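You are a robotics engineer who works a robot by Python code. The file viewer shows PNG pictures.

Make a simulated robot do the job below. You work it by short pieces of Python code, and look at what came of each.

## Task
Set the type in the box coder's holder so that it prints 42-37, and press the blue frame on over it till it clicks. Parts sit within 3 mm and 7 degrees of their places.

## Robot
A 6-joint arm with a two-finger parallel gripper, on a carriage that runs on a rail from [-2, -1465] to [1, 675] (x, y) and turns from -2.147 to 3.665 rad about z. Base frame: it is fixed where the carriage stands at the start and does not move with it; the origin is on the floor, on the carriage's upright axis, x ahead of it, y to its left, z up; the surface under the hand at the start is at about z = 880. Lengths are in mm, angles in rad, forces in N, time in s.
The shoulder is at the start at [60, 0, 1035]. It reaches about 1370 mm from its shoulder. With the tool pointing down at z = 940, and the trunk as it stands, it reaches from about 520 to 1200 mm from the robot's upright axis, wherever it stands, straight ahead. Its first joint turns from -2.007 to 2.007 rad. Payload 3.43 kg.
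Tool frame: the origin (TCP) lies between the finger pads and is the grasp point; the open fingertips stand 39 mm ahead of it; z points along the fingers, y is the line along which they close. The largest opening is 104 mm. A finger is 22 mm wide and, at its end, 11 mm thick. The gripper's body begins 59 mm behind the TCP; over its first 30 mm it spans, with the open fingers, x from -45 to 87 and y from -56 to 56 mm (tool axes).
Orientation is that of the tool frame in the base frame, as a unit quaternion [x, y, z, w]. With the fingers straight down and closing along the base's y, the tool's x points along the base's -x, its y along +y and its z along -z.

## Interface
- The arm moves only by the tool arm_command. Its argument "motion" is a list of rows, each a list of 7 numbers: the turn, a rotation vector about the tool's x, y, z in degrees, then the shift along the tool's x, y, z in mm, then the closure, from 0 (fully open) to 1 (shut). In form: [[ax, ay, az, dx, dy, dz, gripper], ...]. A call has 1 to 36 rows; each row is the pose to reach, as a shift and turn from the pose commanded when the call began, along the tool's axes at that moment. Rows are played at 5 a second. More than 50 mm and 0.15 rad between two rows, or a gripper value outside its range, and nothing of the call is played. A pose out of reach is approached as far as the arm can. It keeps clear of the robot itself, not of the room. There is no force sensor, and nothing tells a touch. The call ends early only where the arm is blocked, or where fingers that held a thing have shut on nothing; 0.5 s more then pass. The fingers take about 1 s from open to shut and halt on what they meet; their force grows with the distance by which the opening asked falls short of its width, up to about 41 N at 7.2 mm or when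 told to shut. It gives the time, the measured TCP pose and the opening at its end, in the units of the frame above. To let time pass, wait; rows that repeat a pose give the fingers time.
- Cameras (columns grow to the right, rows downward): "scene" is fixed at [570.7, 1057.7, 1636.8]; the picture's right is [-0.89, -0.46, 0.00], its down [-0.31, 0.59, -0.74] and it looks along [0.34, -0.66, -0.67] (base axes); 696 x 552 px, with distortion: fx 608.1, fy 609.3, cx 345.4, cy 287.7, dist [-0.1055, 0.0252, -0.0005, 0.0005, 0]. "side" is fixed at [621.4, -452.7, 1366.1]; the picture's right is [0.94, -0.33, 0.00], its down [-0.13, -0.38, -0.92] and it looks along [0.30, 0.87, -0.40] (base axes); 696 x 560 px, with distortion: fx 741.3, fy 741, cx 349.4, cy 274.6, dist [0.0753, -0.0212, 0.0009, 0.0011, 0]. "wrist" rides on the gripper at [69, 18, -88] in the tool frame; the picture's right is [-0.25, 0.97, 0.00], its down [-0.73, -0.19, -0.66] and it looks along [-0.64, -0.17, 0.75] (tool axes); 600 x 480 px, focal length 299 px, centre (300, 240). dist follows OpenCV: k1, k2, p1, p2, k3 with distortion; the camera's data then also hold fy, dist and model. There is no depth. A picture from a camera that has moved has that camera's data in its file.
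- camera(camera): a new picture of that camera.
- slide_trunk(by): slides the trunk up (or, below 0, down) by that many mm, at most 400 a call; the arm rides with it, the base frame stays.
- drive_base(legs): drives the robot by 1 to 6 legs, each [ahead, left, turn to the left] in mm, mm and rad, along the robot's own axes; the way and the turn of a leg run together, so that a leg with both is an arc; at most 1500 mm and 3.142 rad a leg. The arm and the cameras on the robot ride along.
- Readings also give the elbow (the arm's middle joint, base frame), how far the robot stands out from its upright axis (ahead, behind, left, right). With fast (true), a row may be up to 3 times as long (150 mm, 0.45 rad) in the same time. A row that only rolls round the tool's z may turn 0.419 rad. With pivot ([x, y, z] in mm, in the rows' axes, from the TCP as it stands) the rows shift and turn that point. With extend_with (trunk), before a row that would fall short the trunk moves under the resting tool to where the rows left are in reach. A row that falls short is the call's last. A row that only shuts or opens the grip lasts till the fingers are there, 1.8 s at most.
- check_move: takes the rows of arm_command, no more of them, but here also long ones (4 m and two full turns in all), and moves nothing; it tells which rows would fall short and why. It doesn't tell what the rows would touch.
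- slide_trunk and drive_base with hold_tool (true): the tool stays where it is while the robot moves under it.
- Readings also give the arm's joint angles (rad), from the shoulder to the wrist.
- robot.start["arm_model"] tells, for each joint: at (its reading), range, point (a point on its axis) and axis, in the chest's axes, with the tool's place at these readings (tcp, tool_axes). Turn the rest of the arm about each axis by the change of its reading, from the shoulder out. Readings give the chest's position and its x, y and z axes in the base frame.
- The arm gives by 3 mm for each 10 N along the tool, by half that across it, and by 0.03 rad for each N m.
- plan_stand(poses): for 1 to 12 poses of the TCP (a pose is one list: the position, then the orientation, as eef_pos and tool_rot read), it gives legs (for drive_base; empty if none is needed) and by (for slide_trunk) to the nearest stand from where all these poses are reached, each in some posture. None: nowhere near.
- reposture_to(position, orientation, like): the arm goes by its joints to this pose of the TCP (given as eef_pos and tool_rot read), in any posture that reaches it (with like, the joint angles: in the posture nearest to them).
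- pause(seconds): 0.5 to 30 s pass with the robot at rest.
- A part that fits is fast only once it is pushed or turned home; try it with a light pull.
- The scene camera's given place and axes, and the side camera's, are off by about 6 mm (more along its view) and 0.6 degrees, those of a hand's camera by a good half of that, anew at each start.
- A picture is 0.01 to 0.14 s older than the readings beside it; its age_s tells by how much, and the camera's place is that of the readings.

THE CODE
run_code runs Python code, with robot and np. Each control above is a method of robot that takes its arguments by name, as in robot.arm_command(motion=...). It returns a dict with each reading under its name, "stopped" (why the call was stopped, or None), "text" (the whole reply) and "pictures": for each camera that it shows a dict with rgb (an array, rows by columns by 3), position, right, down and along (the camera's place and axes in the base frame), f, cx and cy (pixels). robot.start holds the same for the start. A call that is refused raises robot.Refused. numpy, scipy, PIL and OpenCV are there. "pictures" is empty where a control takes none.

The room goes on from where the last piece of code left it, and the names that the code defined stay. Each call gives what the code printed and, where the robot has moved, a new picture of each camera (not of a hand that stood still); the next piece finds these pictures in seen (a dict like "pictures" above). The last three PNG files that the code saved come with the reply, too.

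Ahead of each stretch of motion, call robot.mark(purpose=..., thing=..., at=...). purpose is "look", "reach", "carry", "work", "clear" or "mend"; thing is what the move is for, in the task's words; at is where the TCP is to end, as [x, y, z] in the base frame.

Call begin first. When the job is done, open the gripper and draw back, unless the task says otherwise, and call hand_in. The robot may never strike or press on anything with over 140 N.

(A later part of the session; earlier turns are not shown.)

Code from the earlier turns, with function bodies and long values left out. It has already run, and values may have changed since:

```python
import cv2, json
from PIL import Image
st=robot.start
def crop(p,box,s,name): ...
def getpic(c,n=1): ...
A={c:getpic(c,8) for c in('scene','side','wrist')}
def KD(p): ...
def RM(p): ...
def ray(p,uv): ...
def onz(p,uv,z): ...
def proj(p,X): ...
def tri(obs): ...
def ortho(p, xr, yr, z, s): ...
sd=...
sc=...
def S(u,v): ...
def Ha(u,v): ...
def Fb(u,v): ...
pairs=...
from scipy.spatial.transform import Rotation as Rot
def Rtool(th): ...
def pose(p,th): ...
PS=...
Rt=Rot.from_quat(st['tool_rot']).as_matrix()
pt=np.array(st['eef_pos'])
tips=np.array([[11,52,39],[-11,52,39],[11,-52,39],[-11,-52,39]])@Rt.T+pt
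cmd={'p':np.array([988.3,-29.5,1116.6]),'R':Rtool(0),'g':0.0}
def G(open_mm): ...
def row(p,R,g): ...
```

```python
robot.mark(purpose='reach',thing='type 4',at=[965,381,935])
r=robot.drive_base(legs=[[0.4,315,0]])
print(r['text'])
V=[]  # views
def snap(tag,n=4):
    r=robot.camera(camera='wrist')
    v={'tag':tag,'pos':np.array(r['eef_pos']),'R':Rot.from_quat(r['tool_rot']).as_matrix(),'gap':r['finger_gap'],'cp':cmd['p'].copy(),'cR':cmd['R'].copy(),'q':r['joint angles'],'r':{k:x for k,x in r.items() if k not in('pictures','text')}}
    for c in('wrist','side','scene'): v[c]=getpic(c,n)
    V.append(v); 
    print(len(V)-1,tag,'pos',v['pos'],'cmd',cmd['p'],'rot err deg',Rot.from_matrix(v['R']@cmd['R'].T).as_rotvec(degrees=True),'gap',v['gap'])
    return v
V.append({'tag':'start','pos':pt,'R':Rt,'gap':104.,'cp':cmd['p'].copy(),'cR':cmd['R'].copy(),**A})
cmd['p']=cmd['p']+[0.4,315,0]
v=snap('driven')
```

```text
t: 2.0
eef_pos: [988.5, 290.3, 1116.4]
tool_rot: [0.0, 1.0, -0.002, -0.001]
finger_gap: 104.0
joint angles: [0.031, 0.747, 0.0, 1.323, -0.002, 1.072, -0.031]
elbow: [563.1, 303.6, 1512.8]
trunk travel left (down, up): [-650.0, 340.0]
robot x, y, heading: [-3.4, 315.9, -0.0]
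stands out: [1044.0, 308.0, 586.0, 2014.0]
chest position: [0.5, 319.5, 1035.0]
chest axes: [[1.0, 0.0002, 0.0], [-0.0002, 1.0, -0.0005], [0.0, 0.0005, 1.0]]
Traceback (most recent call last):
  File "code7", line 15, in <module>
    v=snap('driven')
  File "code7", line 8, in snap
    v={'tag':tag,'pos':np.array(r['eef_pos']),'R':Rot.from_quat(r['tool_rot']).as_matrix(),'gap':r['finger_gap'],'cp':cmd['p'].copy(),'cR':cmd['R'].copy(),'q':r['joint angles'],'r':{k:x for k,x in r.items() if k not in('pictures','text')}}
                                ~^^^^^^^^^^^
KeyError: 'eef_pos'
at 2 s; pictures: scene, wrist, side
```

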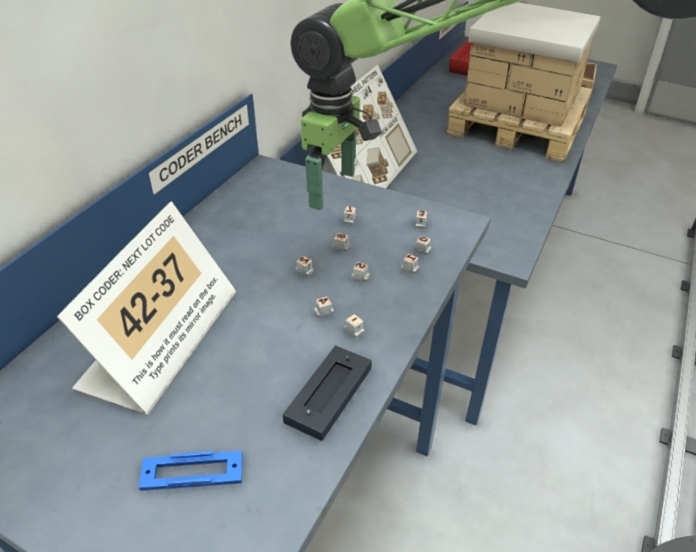

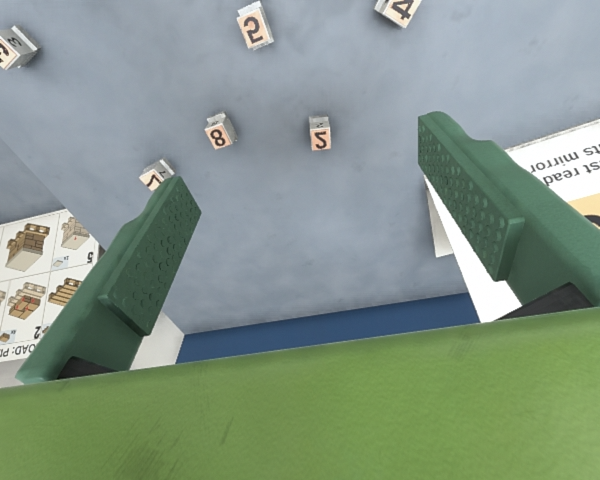

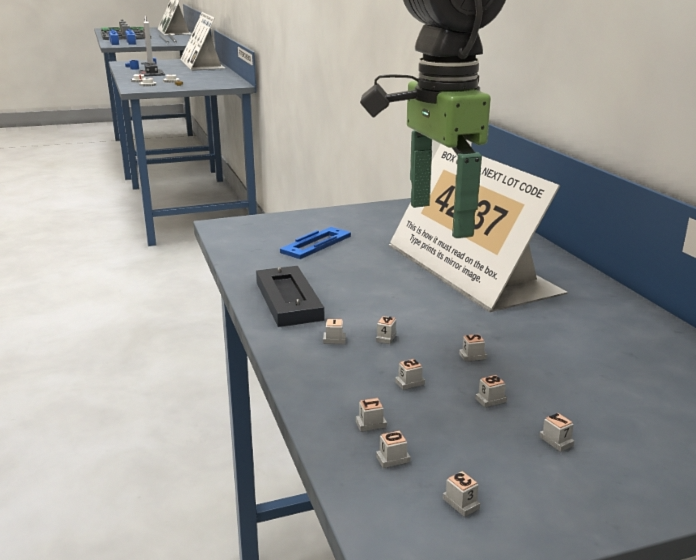

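```python
last=r
cmd['p']=np.array([988.7,290.1,1116.6])
def snap(tag,n=4):
    r=last
    v={'tag':tag,'pos':np.array(r['eef_pos']),'R':Rot.from_quat(r['tool_rot']).as_matrix(),'gap':r['finger_gap'],'cp':cmd['p'].copy(),'cR':cmd['R'].copy(),'q':r['joint angles'],'r':{k:x for k,x in r.items() if k not in('pictures','text')}}
    for c in('wrist','side','scene'): v[c]=getpic(c,n)
    V.append(v); 
    print(len(V)-1,tag,'pos',v['pos'],'cmd',cmd['p'],'rot err deg',Rot.from_matrix(v['R']@cmd['R'].T).as_rotvec(degrees=True),'gap',v['gap'])
    return v
v=snap('driven')
print({k:x for k,x in v['wrist'].items() if k!='rgb'})
for vv in V:
    w=vv['wrist']; print(vv['R'].T@(w['position']-vv['pos'])); print(np.round(RM(w)@vv['R'],4).tolist())
Image.fromarray(ortho(v['wrist'],(850,1090),(20,430),906,3)).save('a.png')
crop(v['wrist'],(130,0,430,200),4,'b.png')
```

```text
1 driven pos [ 988.5  290.3 1116.4] cmd [ 988.7  290.1 1116.6] rot err deg [-0.23  0.11  0.  ] gap 104.0
{'position': array([ 920.3,  308.4, 1204.8]), 'right': array([ 0.25,  0.97, -0.  ]), 'down': array([ 0.73, -0.19,  0.66]), 'along': array([ 0.64, -0.17, -0.75]), 'f': 299.0, 'cx': 300.0, 'cy': 240.0, 'age_s': 0.025}
[ 69.18  17.82 -87.7 ]
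[[-0.2519, 0.9677, -0.004], [-0.7293, -0.1926, -0.6566], [-0.6361, -0.1625, 0.7543]]
[ 68.38  17.75 -88.34]
[[-0.252, 0.9677, -0.0028], [-0.7276, -0.1914, -0.6587], [-0.638, -0.164, 0.7524]]
at 2 s; pictures: a.png, b.png
```

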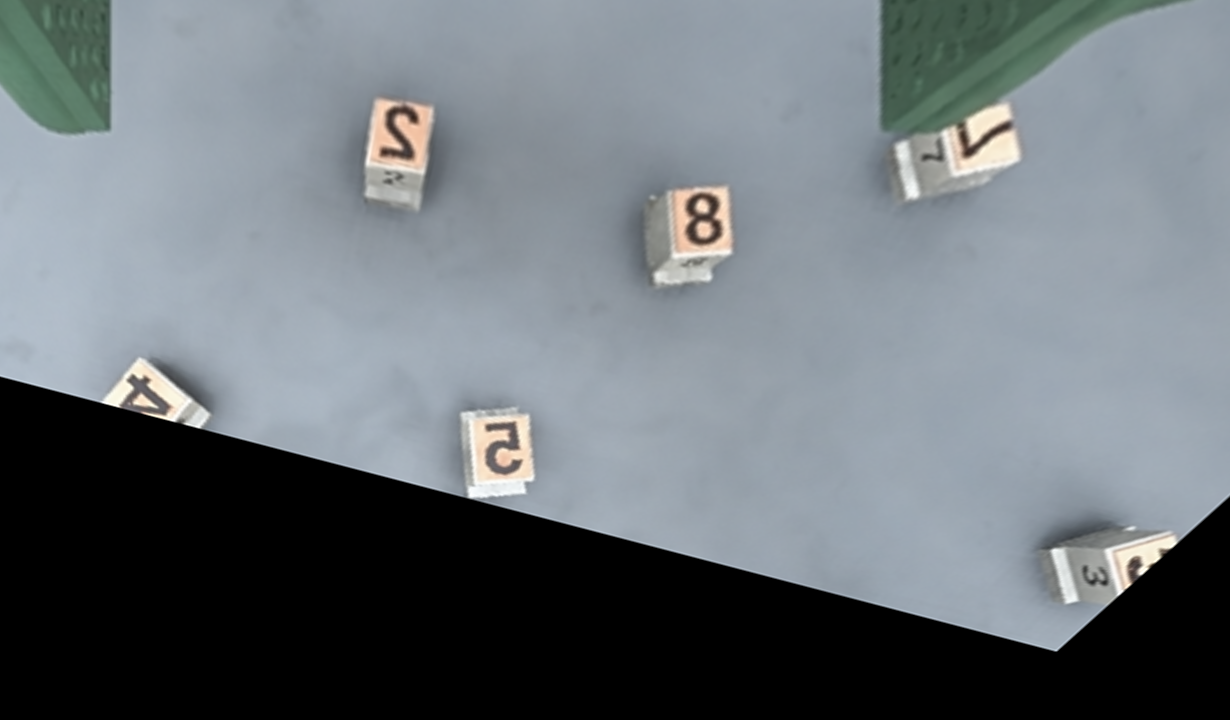

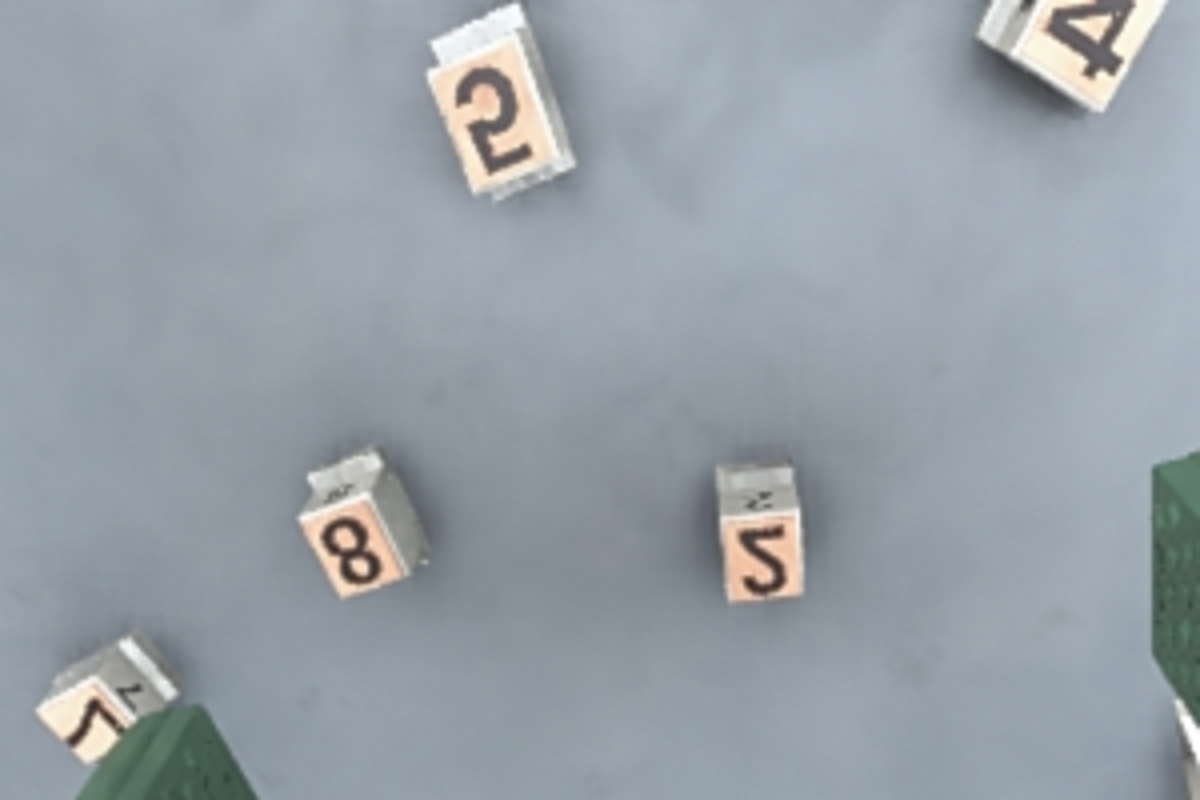

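```python
from scipy.optimize import least_squares
W_P=np.array([68.8,17.9,-88.0])
W_R=np.array([[-0.252,0.9677,-0.002],[-0.7285,-0.1912,-0.6578],[-0.637,-0.1642,0.7532]]); u_,s_,vt_=np.linalg.svd(W_R); W_R=u_@vt_
def rv(x): return Rot.from_rotvec(np.asarray(x,float),degrees=True).as_matrix()
def withpose(p,pos,R):
    q=dict(p); q['position']=pos; q['right'],q['down'],q['along']=R; return q
def adj(p,e):
    R=RM(p); return withpose(p,np.array(p['position'])+R.T@e[:3],rv(e[3:])@R)
obs=[]
for k in sd:
    obs.append((k,0,'side',(310+sd[k][0]/4-.5,300+sd[k][1]/4-.5))); obs.append((k,0,'scene',(275+sc[k][0]/6-.5,190+sc[k][1]/6-.5)))
for k,(a,b) in pairs.items(): obs+= [(k,0,'side',a),(k,0,'scene',b)]
obs+=[('8',0,'wrist',(410+995/6-.5,250/6-.5)),('7',0,'wrist',(410+277/6-.5,625/6-.5))]
for k,uv in {'5':(495,121),'8':(356,550),'2':(763,561),'7':(91,722)}.items(): obs.append((k,1,'wrist',(130+uv[0]/4-.5,uv[1]/4-.5)))
names=sorted({o[0] for o in obs})
X0=np.array([tri([(V[o[1]][o[2]],o[3]) for o in obs if o[0]==n])[0] for n in names])
fo=[('wrist',0,(837/2-.5,80+73/2-.5)),('wrist',1,(836/2-.5,80+165/2-.5)),('wrist',2,(360/2-.5,80+193/2-.5)),('wrist',3,(402/2-.5,80+265/2-.5)),
('side',0,(500+266/4-.5,120+799/4-.5)),('side',1,(500+351/4-.5,120+786/4-.5)),('side',2,(500+611/4-.5,120+1057/4-.5)),('scene',2,(370+403/8-.5,20+692/8-.5)),('scene',3,(370+326/8-.5,20+675/8-.5))]
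def f(x):
    E={'side':x[:6],'scene':x[6:12],'wrist':x[12:18]}; hg=x[18]; X=x[19:].reshape(-1,3); res=[]
    for k,i,c,uv in obs: res+=list((proj(adj(V[i][c],E[c]),X[names.index(k)])-uv)/0.5)
    tp=np.array([[10.7,hg,39],[-10.7,hg,39],[10.7,-hg,39],[-10.7,-hg,39]])@Rt.T+pt
    for c,j,uv in fo: res+=list((proj(adj(V[0][c],E[c]),tp[j])-uv)/1.0)
    res+=list(x[:6]/[6,6,9,.6,.6,.6])+list(x[6:12]/[6,6,9,.6,.6,.6])+list(x[12:18]/[3,3,5,.35,.35,.35])+[(hg-53)/1]
    return np.array(res)
s=least_squares(f,np.r_[np.zeros(18),53,X0.ravel()],loss='soft_l1')
print(s.x[:19],np.sqrt(np.mean(s.fun**2)))
B={n:s.x[19:].reshape(-1,3)[i] for i,n in enumerate(names)}
for n in names: print(n,B[n])
E0={'side':s.x[:6],'scene':s.x[6:12],'wrist':s.x[12:18]}
tiles=[]
for k in '42-37':
    c=B[k]; tiles.append(np.vstack([ortho(adj(V[i][cn],E0[cn]),(c[0]-20,c[0]+20),(c[1]-20,c[1]+20),c[2],6)[:240,:240] for i,cn in((0,'side'),(0,'scene'),(1,'wrist'))]))
Image.fromarray(np.hstack(tiles)).save('a.png')
```

```text
[-1.26  0.36  8.18 -0.05  0.11  0.27 -3.36 -1.74 -0.51 -0.12 -0.2  -0.22  1.29  2.52  6.25  0.15  0.12 -0.15 53.25] 0.32479061121056096
- [894.31 396.76 909.78]
0 [871.72 133.85 910.04]
1 [872.01 198.24 910.47]
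2 [1049.42  296.25  910.4 ]
3 [907.46  51.37 910.37]
4 [963.08 379.9  909.7 ]
5 [947.23 263.39 909.95]
7 [1047.5   106.91  910.15]
8 [1021.15  198.58  910.28]
f1 [902.91 730.98 889.21]
f2 [928.38 691.14 889.62]
f3 [1047.22  768.    890.19]
f4 [1021.68  807.26  889.81]
fh1 [923.85 716.36 890.43]
fh2 [1025.95  782.6   890.95]
h_+x+y [903.94 617.3  902.45]
h_+x-y [898.52 457.57 902.76]
h_-x+y [836.31 619.24 901.9 ]
h_-x-y [831.79 460.26 902.35]
hb_-x+y [836.88 618.53 880.67]
hb_-x-y [831.81 460.68 881.52]
p_+x+y [884.75 587.88 902.33]
p_+x-y [881.16 488.77 903.28]
p_-x+y [854.15 589.2  902.36]
p_-x-y [850.96 489.53 902.66]
pin+y [869.66 599.01 911.59]
pin-y [866.18 477.98 911.62]
at 2 s; pictures: a.png
```

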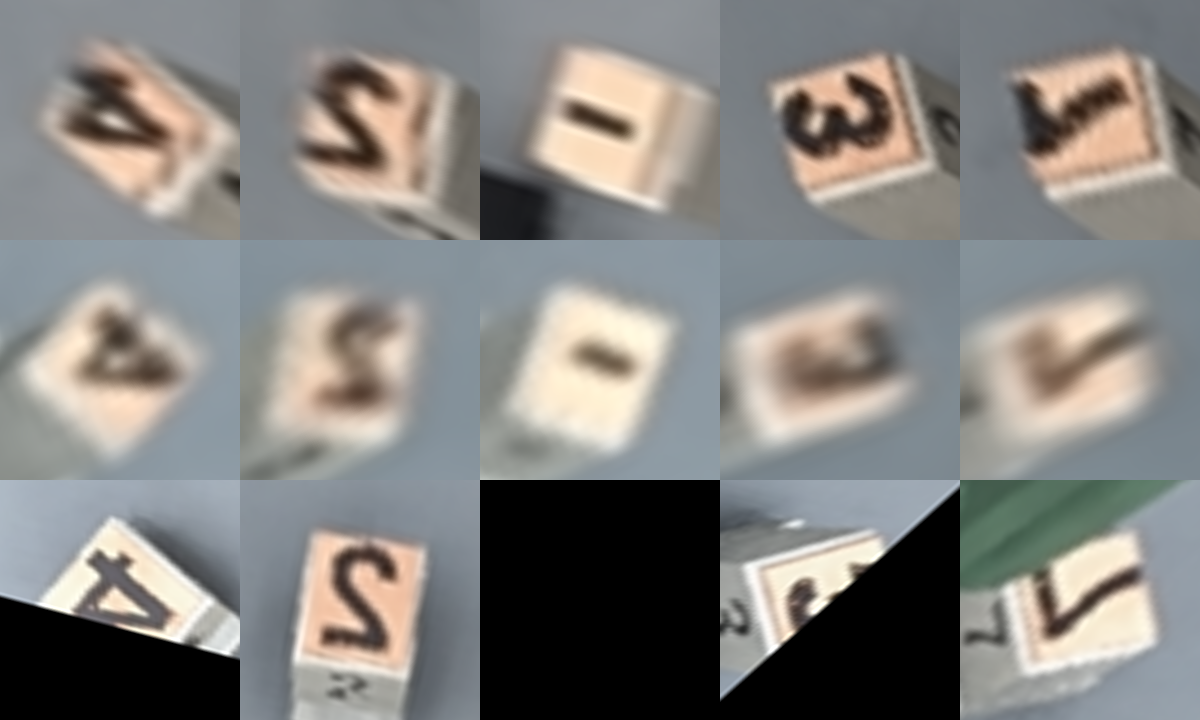

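```python
cmd['th']=0.0
def prof(n,a=0.25):
    t=np.linspace(0,1,2001); vel=np.minimum(1,np.minimum(t,1-t)/a); s=np.cumsum(vel); s/=s[-1]
    return np.interp(np.arange(1,n+1)/n,t,s)
def play(seq):
    global last
    rows=[row(p,R,g) for p,R,g in seq]
    r=robot.arm_command(motion=rows); last=r
    cmd['p'],cmd['R'],cmd['g']=np.array(seq[-1][0],float),seq[-1][1],seq[-1][2]
    cmd['th']=float(np.degrees(np.arctan2(-cmd['R'][0,1],cmd['R'][1,1])))
    print('rows',len(rows),'t',r['t'],'stopped',r['stopped'],'pos',r['eef_pos'],'gap',r['finger_gap'])
    return r
def line(p1,R1=None,g1=None,n=None,vmax=35,frm=None,a=0.25):
    p0,R0,g0=frm if frm is not None else (cmd['p'],cmd['R'],cmd['g'])
    p1=np.array(p1,float); R1=R0 if R1 is None else R1; g1=g0 if g1 is None else g1
    w=Rot.from_matrix(R1@R0.T).as_rotvec(degrees=True)
    if n is None: n=max(1,int(np.ceil(max(np.linalg.norm(p1-p0)/vmax,np.linalg.norm(w)/8.3)/(1-a))))
    return [(p0+(p1-p0)*s,rv(w*s)@R0,g1) for s in prof(n,a)]
def arc(p1,th1,g1=None,h0=60,h1=40,frm=None,vmax=40,rs=0.12,re=0.97,gs=0.0):
    # smooth path: leaves upward, arrives downward
    p0,R0,g0=frm if frm is not None else (cmd['p'],cmd['R'],cmd['g'])
    p1=np.array(p1,float); g1=g0 if g1 is None else g1
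    R1=Rtool(th1) if np.isscalar(th1) else th1
    w=Rot.from_matrix(R1@R0.T).as_rotvec(degrees=True)
    t=np.linspace(0,1,2001)[:,None]; c0=p0+[0,0,h0]; c1=p1+[0,0,h1]
    Pp=(1-t)**3*p0+3*(1-t)**2*t*c0+3*(1-t)*t**2*c1+t**3*p1
    L=np.r_[0,np.cumsum(np.linalg.norm(np.diff(Pp,axis=0),axis=1))]; u=L/L[-1]
    k=np.clip((u-rs)/(re-rs),0,1)
    cost=np.r_[0,np.cumsum(np.maximum(np.diff(L)/vmax,np.diff(k)*np.linalg.norm(w)/8.3))]
    a=0.18; n=int(np.ceil(cost[-1]/(1-a))); out=[]
    for s in prof(n,a):
        i=min(2000,np.searchsorted(cost,s*cost[-1]-1e-9))
        if s>=1-1e-9: i=2000
        out.append((Pp[i],rv(w*k[i])@R0,g1 if u[i]>=gs else g0))
    return out
robot.mark(purpose='reach',thing='type 4',at=[963,380,940])
play(arc((963,380,992),-48,G(46),h0=0,h1=45,rs=0))
v=snap('pre4')
crop(v['wrist'],(190,20,420,250),5,'a.png')
crop(v['side'],(310,200,440,360),6,'b.png')
```

```text
rows 8 t 4.1 stopped None pos [962.4, 379.1, 992.0] gap 45.4
2 pre4 pos [962.4 379.1 992. ] cmd [963. 380. 992.] rot err deg [-0.26 -0.01  0.1 ] gap 45.4
at 4 s; pictures: scene, wrist, side, a.png, b.png
```

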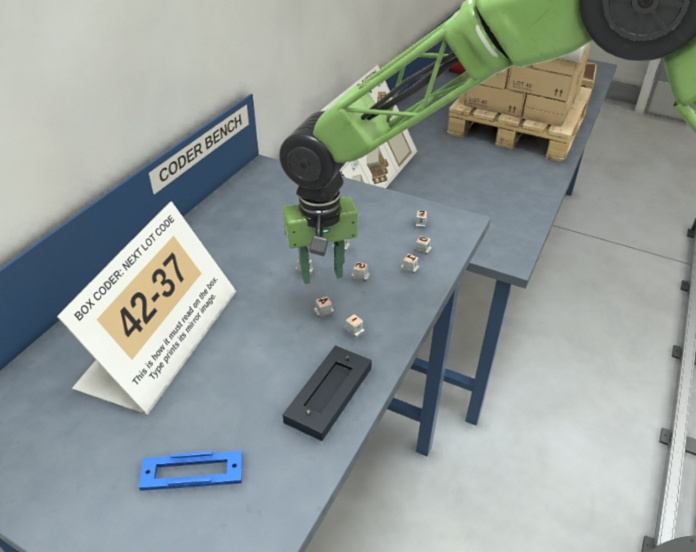

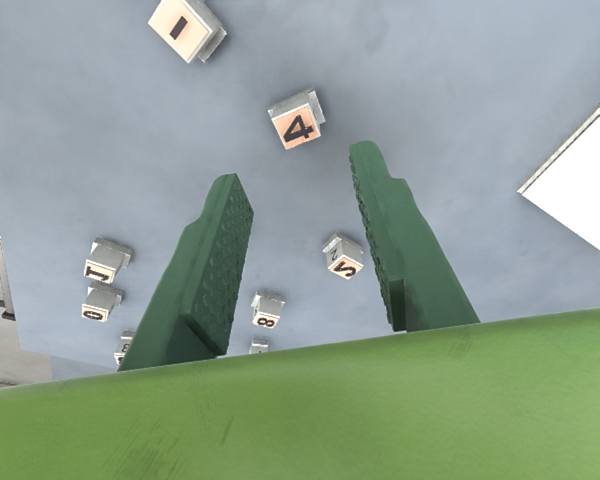

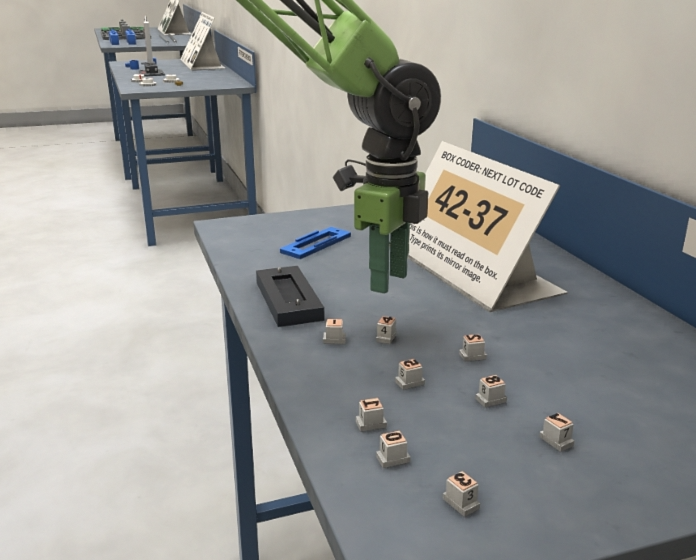

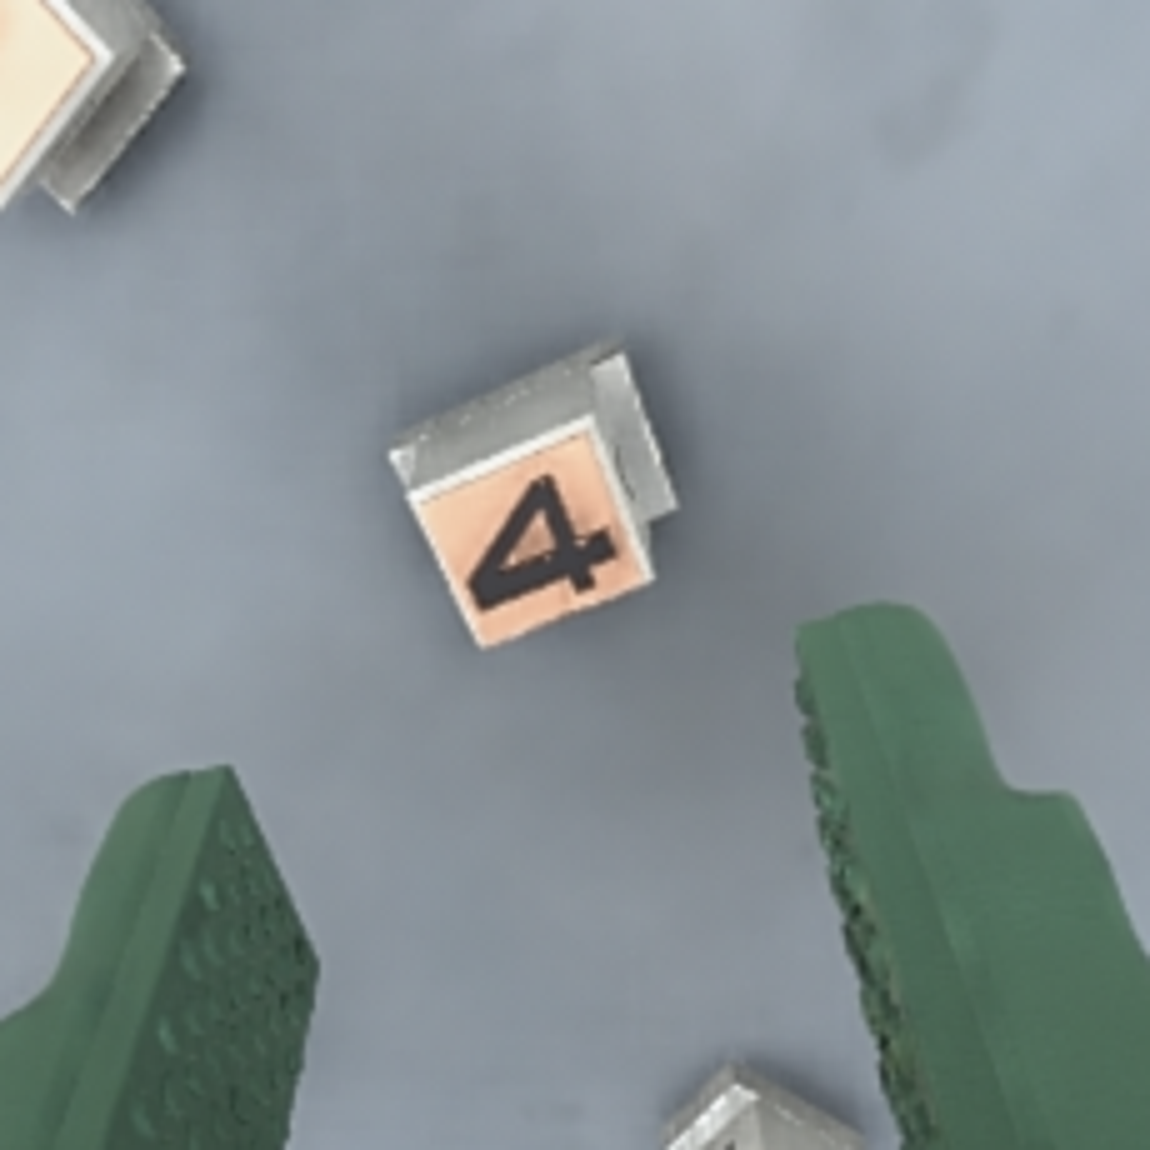

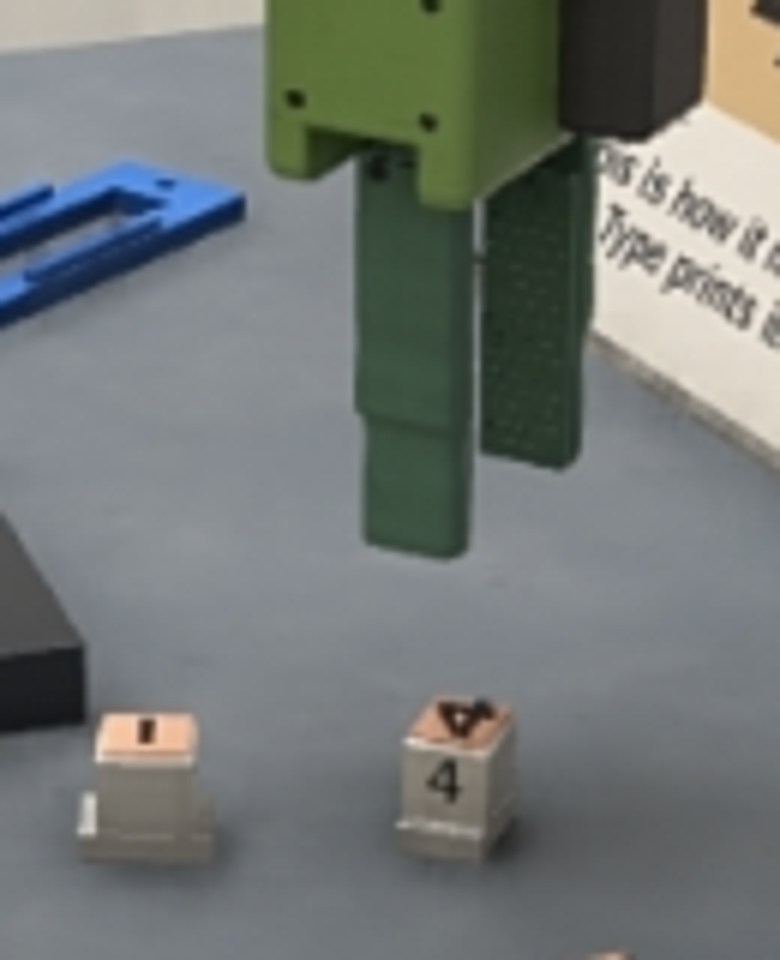

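```python
from scipy.ndimage import map_coordinates
PAR={};PRI={}
def addp(n,val,sig,mean=None):
    PAR[n]=np.atleast_1d(np.array(val,float)); PRI[n]=(PAR[n].copy() if mean is None else np.atleast_1d(np.array(mean,float)),np.broadcast_to(np.array(sig,float),PAR[n].shape).copy())
addp('E_side',E0['side'],[6,6,9,.6,.6,.6],np.zeros(6)); addp('E_scene',E0['scene'],[6,6,9,.6,.6,.6],np.zeros(6)); addp('E_wrist',E0['wrist'],[3,3,5,.35,.35,.35],np.zeros(6))
addp('tz',881,3)
addp('pd',[15,9.5,11,6,27,10,8.5,28.5],1.5) # L,w,d,hf,hb,fu,fv,hface
yaw0={'-':-22,'4':-138,'2':-8,'5':3,'8':0,'1':-3,'0':0,'7':105,'3':105}
for k in yaw0: addp('P'+k,[B[k][0],B[k][1],yaw0[k]],[10,10,20])
addp('H',[867.7,538.7,-1.8],[10,10,10]); addp('hd',[34,80,21,15.4,49.7,6,60.5],2) # X,Y,top,px,py,depth,pin
addp('F',[975,749.4,32.8-90],[10,10,10]); addp('fd',[23.5,70.7,8.5,11.7,49,60.8],2) # X,Y,top,wx,wy,hole
def initview(i,state):
    v=V[i]; w=v['wrist']; Rc=RM(w).T@W_R; pc=np.array(w['position'])-Rc@W_P
    v['R0']=Rot.from_matrix([Rc,v['R']]).mean().as_matrix(); v['p0']=(pc+v['pos'])/2
    addp('T%d'%i,np.zeros(6),[.4,.4,.4,.1,.1,.1]); v['state']=dict(state)
    v['mask']={}
    for c in('wrist','side','scene'):
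        im=v[c]['rgb']; m=((im[...,1]>im[...,0]+10)&(im[...,1]>im[...,2]+4)).astype(np.uint8)
        m=cv2.morphologyEx(m,cv2.MORPH_OPEN,np.ones((3,3),np.uint8))
        v['mask'][c]=cv2.dilate(m,np.ones((5,5),np.uint8))>0
    print(i,'cam-vs-eef',pc-v['pos'],Rot.from_matrix(Rc@v['R'].T).as_rotvec(degrees=True),'mean-cmd',v['p0']-v['cp'],Rot.from_matrix(v['R0']@v['cR'].T).as_rotvec(degrees=True))
def tool(i):
    e=PAR['T%d'%i]; return rv(e[3:])@V[i]['R0'],V[i]['p0']+e[:3]
def cam(i,c):
    if c!='wrist': return adj(V[i][c],PAR['E_'+c])
    R,p=tool(i); q=withpose(V[i][c],p+R@W_P,W_R@R.T); q['cx']=299.5;q['cy']=239.5
    return adj(q,PAR['E_wrist'])
def camdeps(i,c): return ['E_'+c]+(['T%d'%i] if c=='wrist' else [])
def Rz(a): 
    a=np.radians(a); return np.array([[np.cos(a),-np.sin(a),0],[np.sin(a),np.cos(a),0],[0,0,1]])
def opose(i,o):
    kind,n=V[i]['state'][o]; x=PAR[n]
    if kind=='table': return Rz(x[2]),np.array([x[0],x[1],PAR['tz'][0]])
    if kind=='hand':
        R,p=tool(i); R=R@np.diag([-1.,1,-1]); return R@rv([x[3],x[4],0])@Rz(x[5]),p+R@x[:3]
    H=PAR['H'];hd=PAR['hd']
    if kind=='holder': return Rz(H[2]+x[2]),np.array([H[0],H[1],PAR['tz'][0]+hd[2]-hd[5]])+Rz(H[2])@[x[0],x[1],0]
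    if kind=='free': return Rz(H[2])@rv([x[3],x[4],0])@Rz(x[5]),np.array([H[0],H[1],PAR['tz'][0]+hd[2]])+Rz(H[2])@x[:3]
def odeps(i,o):
    kind,n=V[i]['state'][o]
    return [n,{'H':'hd','F':'fd'}.get(o,'pd')]+{'table':['tz'],'hand':['T%d'%i],'holder':['H','hd','tz'],'free':['H','hd','tz']}[kind]
def rect(a,b,z): 
    c=[(a,b,z),(-a,b,z),(-a,-b,z),(a,-b,z)]; return [(c[j],c[(j+1)%4]) for j in range(4)]
def vert(a,b,z0,z1): return [((sa*a,sb*b,z0),(sa*a,sb*b,z1)) for sa in(1,-1) for sb in(1,-1)]
def shape(o):
    if o=='H':
        X,Y,h,px,py,dp,pin=PAR['hd']
        E=rect(X,Y,h)+rect(X,Y,0)+vert(X,Y,0,h)+rect(px,py,h)+rect(px,py,h-dp)
        Bx=[((-X,-Y,0),(X,Y,h-dp)),((px,-Y,0),(X,Y,h)),((-X,-Y,0),(-px,Y,h)),((-X,py,0),(X,Y,h)),((-X,-Y,0),(X,-py,h))]+[((-3.5,s*pin-3.5,0),(3.5,s*pin+3.5,h+11)) for s in(1,-1)]
    elif o=='F':
        X,Y,h,px,py,pin=PAR['fd']
        E=rect(X,Y,h)+rect(X,Y,0)+rect(px,py,h)+rect(px,py,0)+vert(X,Y,0,h)
        Bx=[((px,-Y,0),(X,Y,h)),((-X,-Y,0),(-px,Y,h)),((-X,py,0),(X,Y,h)),((-X,-Y,0),(X,-py,h)),((X-5,-31,h-.5),(X+.3,31,h+4.5)),((-X-.3,-31,h-.5),(-X+5,31,h+4.5))]
    else:
        L,w,d,hf,hb,fu,fv,hc=PAR['pd']
        E=rect(L,w,0)+[((s*L,w,hf),(s*L,-w,hf)) for s in(1,-1)]+[((s*L,t*w,hf),(s*d,t*w,hf)) for s in(1,-1) for t in(1,-1)]+vert(L,w,0,hf)+vert(d,w,hf,hb)+rect(d,w,hb)+rect(fu,fv,hc)
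        Bx=[((-L,-w,0),(L,w,hf)),((-d,-w,0),(d,w,hb)),((-fu,-fv,0),(fu,fv,hc))]
    return np.array(E,float),np.array(Bx,float)
def hit(X,C,R,t,Bx,eps=0.06):
    x=(X-t)@R; c=(C-t)@R; d=c-x; d=np.where(np.abs(d)<1e-9,1e-9,d); out=np.zeros(len(X),bool)
    for lo,hi in Bx:
        t1=(lo+eps-x)/d;t2=(hi-eps-x)/d; tn=np.minimum(t1,t2).max(1);tf=np.maximum(t1,t2).min(1)
        out|=(tf>np.maximum(tn,0))&(tn<1)
    return out
GB=np.array([((-48,-60,-125),(30,60,-55)),((-42,-42,-270),(42,42,-100)),((-65,-65,-290),(65,65,-150)),((30,-8,-135),(108,48,-72))],float)
def visible(i,c,X):
    p=cam(i,c);C=np.array(p['position']); ok=((X-C)@RM(p)[2])>20
    for o in V[i]['state']:
        R,t=opose(i,o); ok&=~hit(X,C,R,t,shape(o)[1])
    if c!='wrist': ok&=~hit(X,C,*tool(i),GB)
    uv=proj(p,X); m=V[i]['mask'][c]; h,w=m.shape
    ins=(uv[:,0]>4)&(uv[:,0]<w-5)&(uv[:,1]>4)&(uv[:,1]<h-5); ok&=ins
    ui=np.clip(np.round(np.nan_to_num(uv)),0,[w-1,h-1]).astype(int); ok&=~m[ui[:,1],ui[:,0]]
    return ok,uv
def dense(i,c,o,n=60):
    R,t=opose(i,o);E=shape(o)[0]@R.T+t; s=(np.arange(n)+.5)/n
    X=E[:,0,None]+(E[:,1]-E[:,0])[:,None]*s[None,:,None]
    ok,uv=visible(i,c,X.reshape(-1,3)); return ok.reshape(len(E),n),uv.reshape(len(E),n,2),s
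def overlay(i,c,box,sc_,name=None,objs=None,gain=1.0,draw=True):
    rgb=V[i][c]['rgb']; rgb=255*(np.clip(rgb,0,255)/255)**(1/gain)
    im=np.array(Image.fromarray(rgb.astype(np.uint8)).crop(box).resize(((box[2]-box[0])*sc_,(box[3]-box[1])*sc_),Image.BICUBIC))
    if draw:
      for o in objs or V[i]['state']:
        ok,uv,_=dense(i,c,o,60 if o in'HF' else 14)
        for q in uv[ok]:
            a=((q+.5-box[:2])*sc_-.5)*16; cv2.circle(im,(int(a[0]),int(a[1])),18,(255,0,0),-1,cv2.LINE_AA,4)
    if name: Image.fromarray(im).save(name)
    return im
def around(i,c,o,half,sc_,**k):
    R,t=opose(i,o); q=proj(cam(i,c),t+R@[0,0,14]).astype(int); return overlay(i,c,(q[0]-half,q[1]-half,q[0]+half,q[1]+half),sc_,**k)
STATE={k:('table','P'+k) for k in yaw0}; STATE['H']=('table','H'); STATE['F']=('table','F')
for i in range(3): initview(i,STATE)
Image.fromarray(np.vstack([np.hstack([around(2,'wrist',k,45,5) for k in '4-2']),np.hstack([around(2,'wrist','1',45,5),around(1,'wrist','5',25,9),around(0,'side','3',25,9)])])).save('a.png')
```

```text
0 cam-vs-eef [-0.47  0.13 -0.42] [0.13 0.06 0.  ] mean-cmd [0.26 0.67 1.19] [-0.05  0.15  0.  ]
1 cam-vs-eef [ 0.54 -0.12  0.42] [ 0.02 -0.08 -0.  ] mean-cmd [0.07 0.14 0.01] [-0.22  0.08 -0.  ]
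2 cam-vs-eef [-0.1   0.22  0.08] [ 0.05  0.08 -0.21] mean-cmd [-0.65 -0.79  0.04] [-0.23  0.03 -0.01]
at 4 s; pictures: a.png
```

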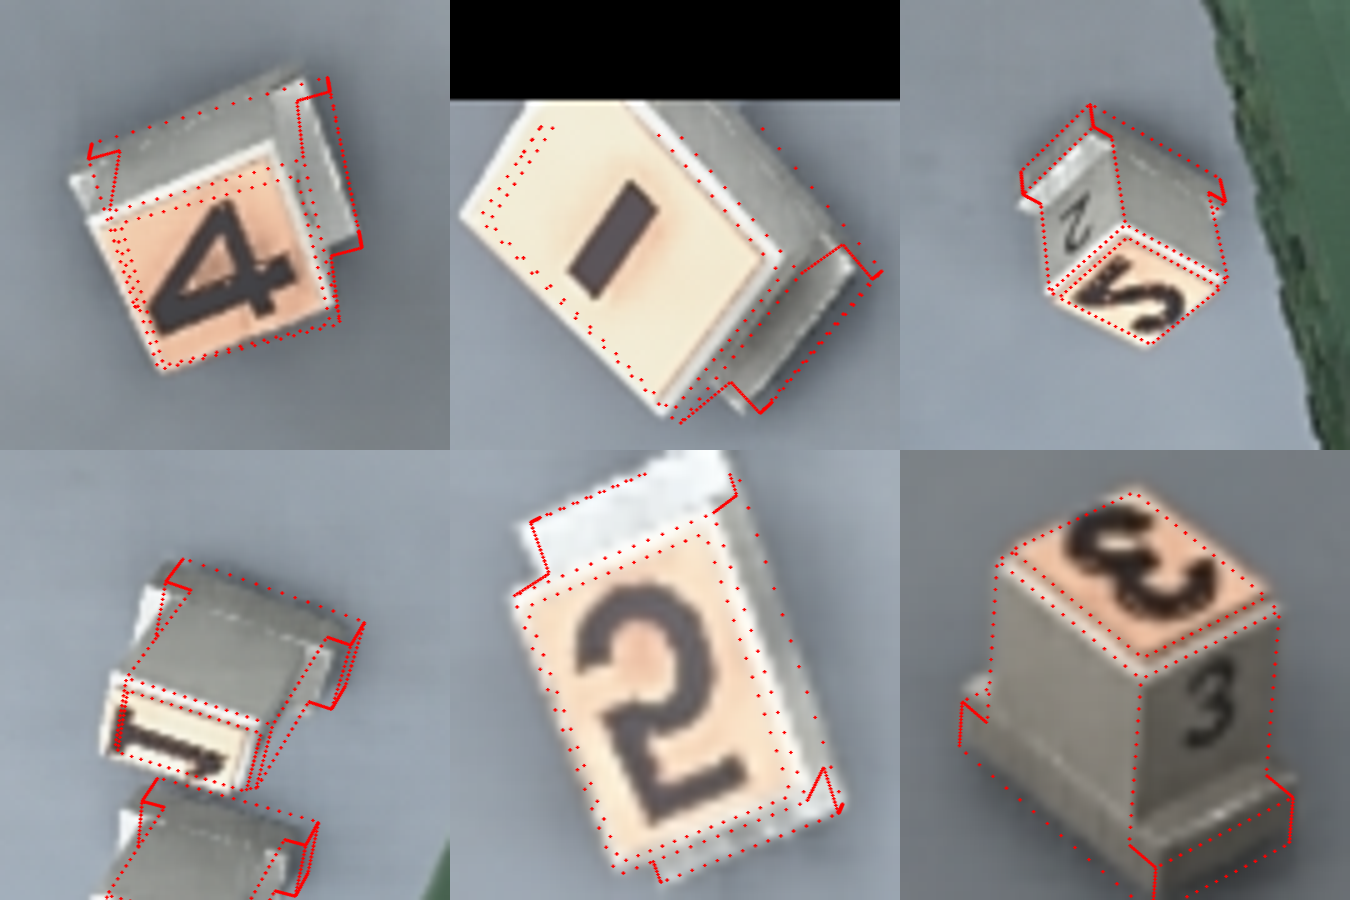

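```python
from scipy.ndimage import gaussian_filter1d
from scipy.spatial import cKDTree
BL={}
def sample(im,q):
    return np.stack([map_coordinates(im[...,k],[q[...,1],q[...,0]],order=1,mode='nearest') for k in range(3)],-1)
def measure(i,c,o,rng=2.0,coarse=0,sep=1.8,skip=()):
    big=o in'HF'; n=240 if big else 48
    ok,uv,s=dense(i,c,o,n); im=V[i][c]['rgb']; key=(i,c,o)
    BL.pop(key,None)
    if ok.sum()<10: return 0
    tang=np.gradient(uv,axis=1); step=np.linalg.norm(tang,axis=2); tang=tang/(step[...,None]+1e-9); nor=np.stack([-tang[...,1],tang[...,0]],-1)
    sh=np.zeros(2)
    if coarse:
        q=uv[ok][::3];nn=nor[ok][::3];ww=step[ok][::3]; g=np.arange(-coarse,coarse+.1,.5); S_=np.stack(np.meshgrid(g,g),-1).reshape(-1,2)
        d=np.linalg.norm(sample(im,q+S_[:,None]+.7*nn)-sample(im,q+S_[:,None]-.7*nn),axis=-1)
        sh=S_[np.argmax((np.sqrt(d)*ww).sum(1))]
    eid=np.broadcast_to(np.arange(len(ok))[:,None],ok.shape)[ok]; pts=uv[ok]; tg=tang[ok]; tree=cKDTree(pts)
    M=[]; ts=np.arange(-rng-1.5,rng+1.51,.25)
    for e in range(len(ok)):
        if e in skip: continue
        idx=np.where(ok[e])[0]
        if not len(idx): continue
        for run in np.split(idx,np.where(np.diff(idx)>1)[0]+1):
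            L=np.cumsum(step[e,run]); 
            if L[-1]<4.5: continue
            run=run[(L>1.3)&(L<L[-1]-1.3)]
            if len(run)<2: continue
            for seg in np.array_split(run,max(1,min(len(run)//2,int(L[-1]/(12 if big else 8))))):
                j=seg[len(seg)//2]; q=uv[e,j]; nn=nor[e,j]
                nb=[k for k in tree.query_ball_point(q,2*rng+2) if eid[k]!=e and abs((pts[k]-q)@tang[e,j])<1.2 and abs(tg[k]@tang[e,j])>.8]
                ds=np.array([(pts[k]-q)@nn for k in nb])
                if np.any((np.abs(ds)<sep)&(np.abs(ds)>.35)): continue
                lo=max([-rng]+[d/2 for d in ds if d<-.35]); hi=min([rng]+[d/2 for d in ds if d>.35])
                pr=sample(im,uv[e,seg][:,None]+sh+nor[e,seg][:,None]*ts[None,:,None]).mean(0)
                g=np.linalg.norm(gaussian_filter1d(pr,1.6,axis=0,order=1,mode='nearest'),axis=1)*4
                cand=[k for k in range(1,len(ts)-1) if lo<=ts[k]<=hi and g[k]>=g[k-1] and g[k]>g[k+1]]
                if not cand: continue
                k=max(cand,key=lambda k:g[k])
                if g[k]<(5 if o=='H' else 10): continue
                t=ts[k]+.25*.5*(g[k-1]-g[k+1])/(g[k-1]-2*g[k]+g[k+1])
                M.append((e,s[j],*nn,(q+sh)@nn+t,1/np.hypot(.25,4/g[k])))
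    if len(M)<3: return 0
    M=np.array(M); ee=M[:,0].astype(int)
    def res():
        R,t=opose(i,o);E=shape(o)[0][ee]; X=(E[:,0]+(E[:,1]-E[:,0])*M[:,1:2])@R.T+t
        return ((proj(cam(i,c),X)*M[:,2:4]).sum(1)-M[:,4])*M[:,5]
    BL[key]=(sorted(set(camdeps(i,c)+odeps(i,o))),res,M); return len(M)
def solve(free=None,it=4):
    global COV,IDX
    free=list(PAR) if free is None else free; IDX={};n=0
    for k in free: IDX[k]=np.arange(n,n+len(PAR[k])); n+=len(PAR[k])
    for _ in range(it):
        Hs=np.zeros((n,n));g=np.zeros(n);rr=[]
        for k in free:
            m,sg=PRI[k]; Hs[IDX[k],IDX[k]]+=1/sg**2; g[IDX[k]]+=(PAR[k]-m)/sg**2
        for key,b in BL.items():
            ds=[d for d in b[0] if d in IDX]
            if not ds: continue
            r0=b[1](); J=[]; rr+=list(r0)
            for d in ds:
                for j in range(len(PAR[d])):
                    PAR[d][j]+=1e-3; J.append((b[1]()-r0)/1e-3); PAR[d][j]-=1e-3
            J=np.array(J).T; w=1/(1+(r0/1.8)**2); ix=np.concatenate([IDX[d] for d in ds])
            if _==0: w=np.sqrt(w)
            Hs[np.ix_(ix,ix)]+=J.T@(J*w[:,None]); g[ix]+=J.T@(w*r0)
        dx=-np.linalg.solve(Hs,g)
        for k in free: PAR[k]+=dx[IDX[k]]
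    COV=np.linalg.inv(Hs); return len(rr),float(np.median(np.abs(rr)))
def show(*ks):
    for k in ks: print(k,PAR[k],'+-',np.sqrt(np.diag(COV)[IDX[k]]) if k in IDX else '')
import time; t0=time.time()
ITEMS=[(0,c,o) for c in('side','scene') for o in STATE]+[(i,'wrist',o) for i in range(3) for o in STATE]
for co,rg in((5,2),(2,2),(0,1.5),(0,1.5)):
    for it_ in ITEMS: measure(*it_,rng=rg,coarse=min(co,1) if it_[1]!='wrist' else co)
    print(solve(),time.time()-t0)
show(*PAR)
Image.fromarray(np.vstack([np.hstack([around(2,'wrist',k,45,5) for k in '4-2']),np.hstack([around(2,'wrist','1',45,5),around(1,'wrist','5',25,9),around(0,'side','3',25,9)])])).save('a.png')
Image.fromarray(np.vstack([np.hstack([around(0,c,k,60,5) for k in 'HF']) for c in('side','scene')])).save('b.png')
```

```text
(513, 0.6834827306300644) 1.6694042682647705
(598, 0.5750710010157353) 3.0211358070373535
(579, 0.5103177740766142) 4.189958095550537
(545, 0.525440266156536) 5.33087682723999
E_side [-2.34  0.53  5.56 -0.04  0.14  0.13] +- [2.21 2.19 2.29 0.05 0.12 0.07]
E_scene [-2.05 -1.96 -5.35 -0.05 -0.19 -0.21] +- [2.69 2.64 3.07 0.11 0.13 0.13]
E_wrist [ 1.08  1.67  7.21 -0.05  0.   -0.  ] +- [0.92 1.49 1.79 0.09 0.1  0.1 ]
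tz [881.45] +- [2.13]
pd [15.13  9.85 11.12  6.55 24.54  9.9   9.28 26.44] +- [0.05 0.04 0.04 0.11 0.11 0.05 0.03 0.12]
P- [892.3  396.95 -20.46] +- [0.95 0.93 0.29]
P4 [ 961.31  380.29 -130.15] +- [0.85 0.84 0.27]
P2 [1048.43  296.9    -8.43] +- [0.75 0.77 0.47]
P5 [945.59 263.5    4.83] +- [0.87 0.86 0.48]
P8 [1020.18  198.61    4.01] +- [0.83 0.82 0.32]
P1 [870.55 199.01  -5.17] +- [1.   1.   0.53]
P0 [870.44 134.31  -1.2 ] +- [1.04 1.05 0.63]
P7 [1047.4   107.04  102.81] +- [0.87 0.85 0.54]
P3 [906.19  51.9  105.75] +- [1.06 1.07 0.39]
H [865.94 539.66  -1.83] +- [1.06 1.08 0.15]
hd [33.89 80.2  20.67 15.4  49.97  6.69 60.5 ] +- [0.11 0.24 0.19 0.19 0.36 0.41 2.  ]
F [973.62 751.1  -57.21] +- [1.28 1.26 0.18]
fd [24.11 71.46  8.12 11.72 50.17 60.8 ] +- [0.14 0.45 0.19 0.12 0.44 2.  ]
T0 [ 0.07 -0.01 -0.28 -0.08  0.01  0.02] +- [0.38 0.38 0.37 0.08 0.09 0.08]
T1 [-0.06  0.04  0.31 -0.    0.07 -0.01] +- [0.37 0.37 0.33 0.08 0.08 0.07]
T2 [ 0.02 -0.05 -0.04  0.   -0.11 -0.01] +- [0.39 0.39 0.32 0.08 0.08 0.07]
at 4 s; pictures: a.png, b.png
```

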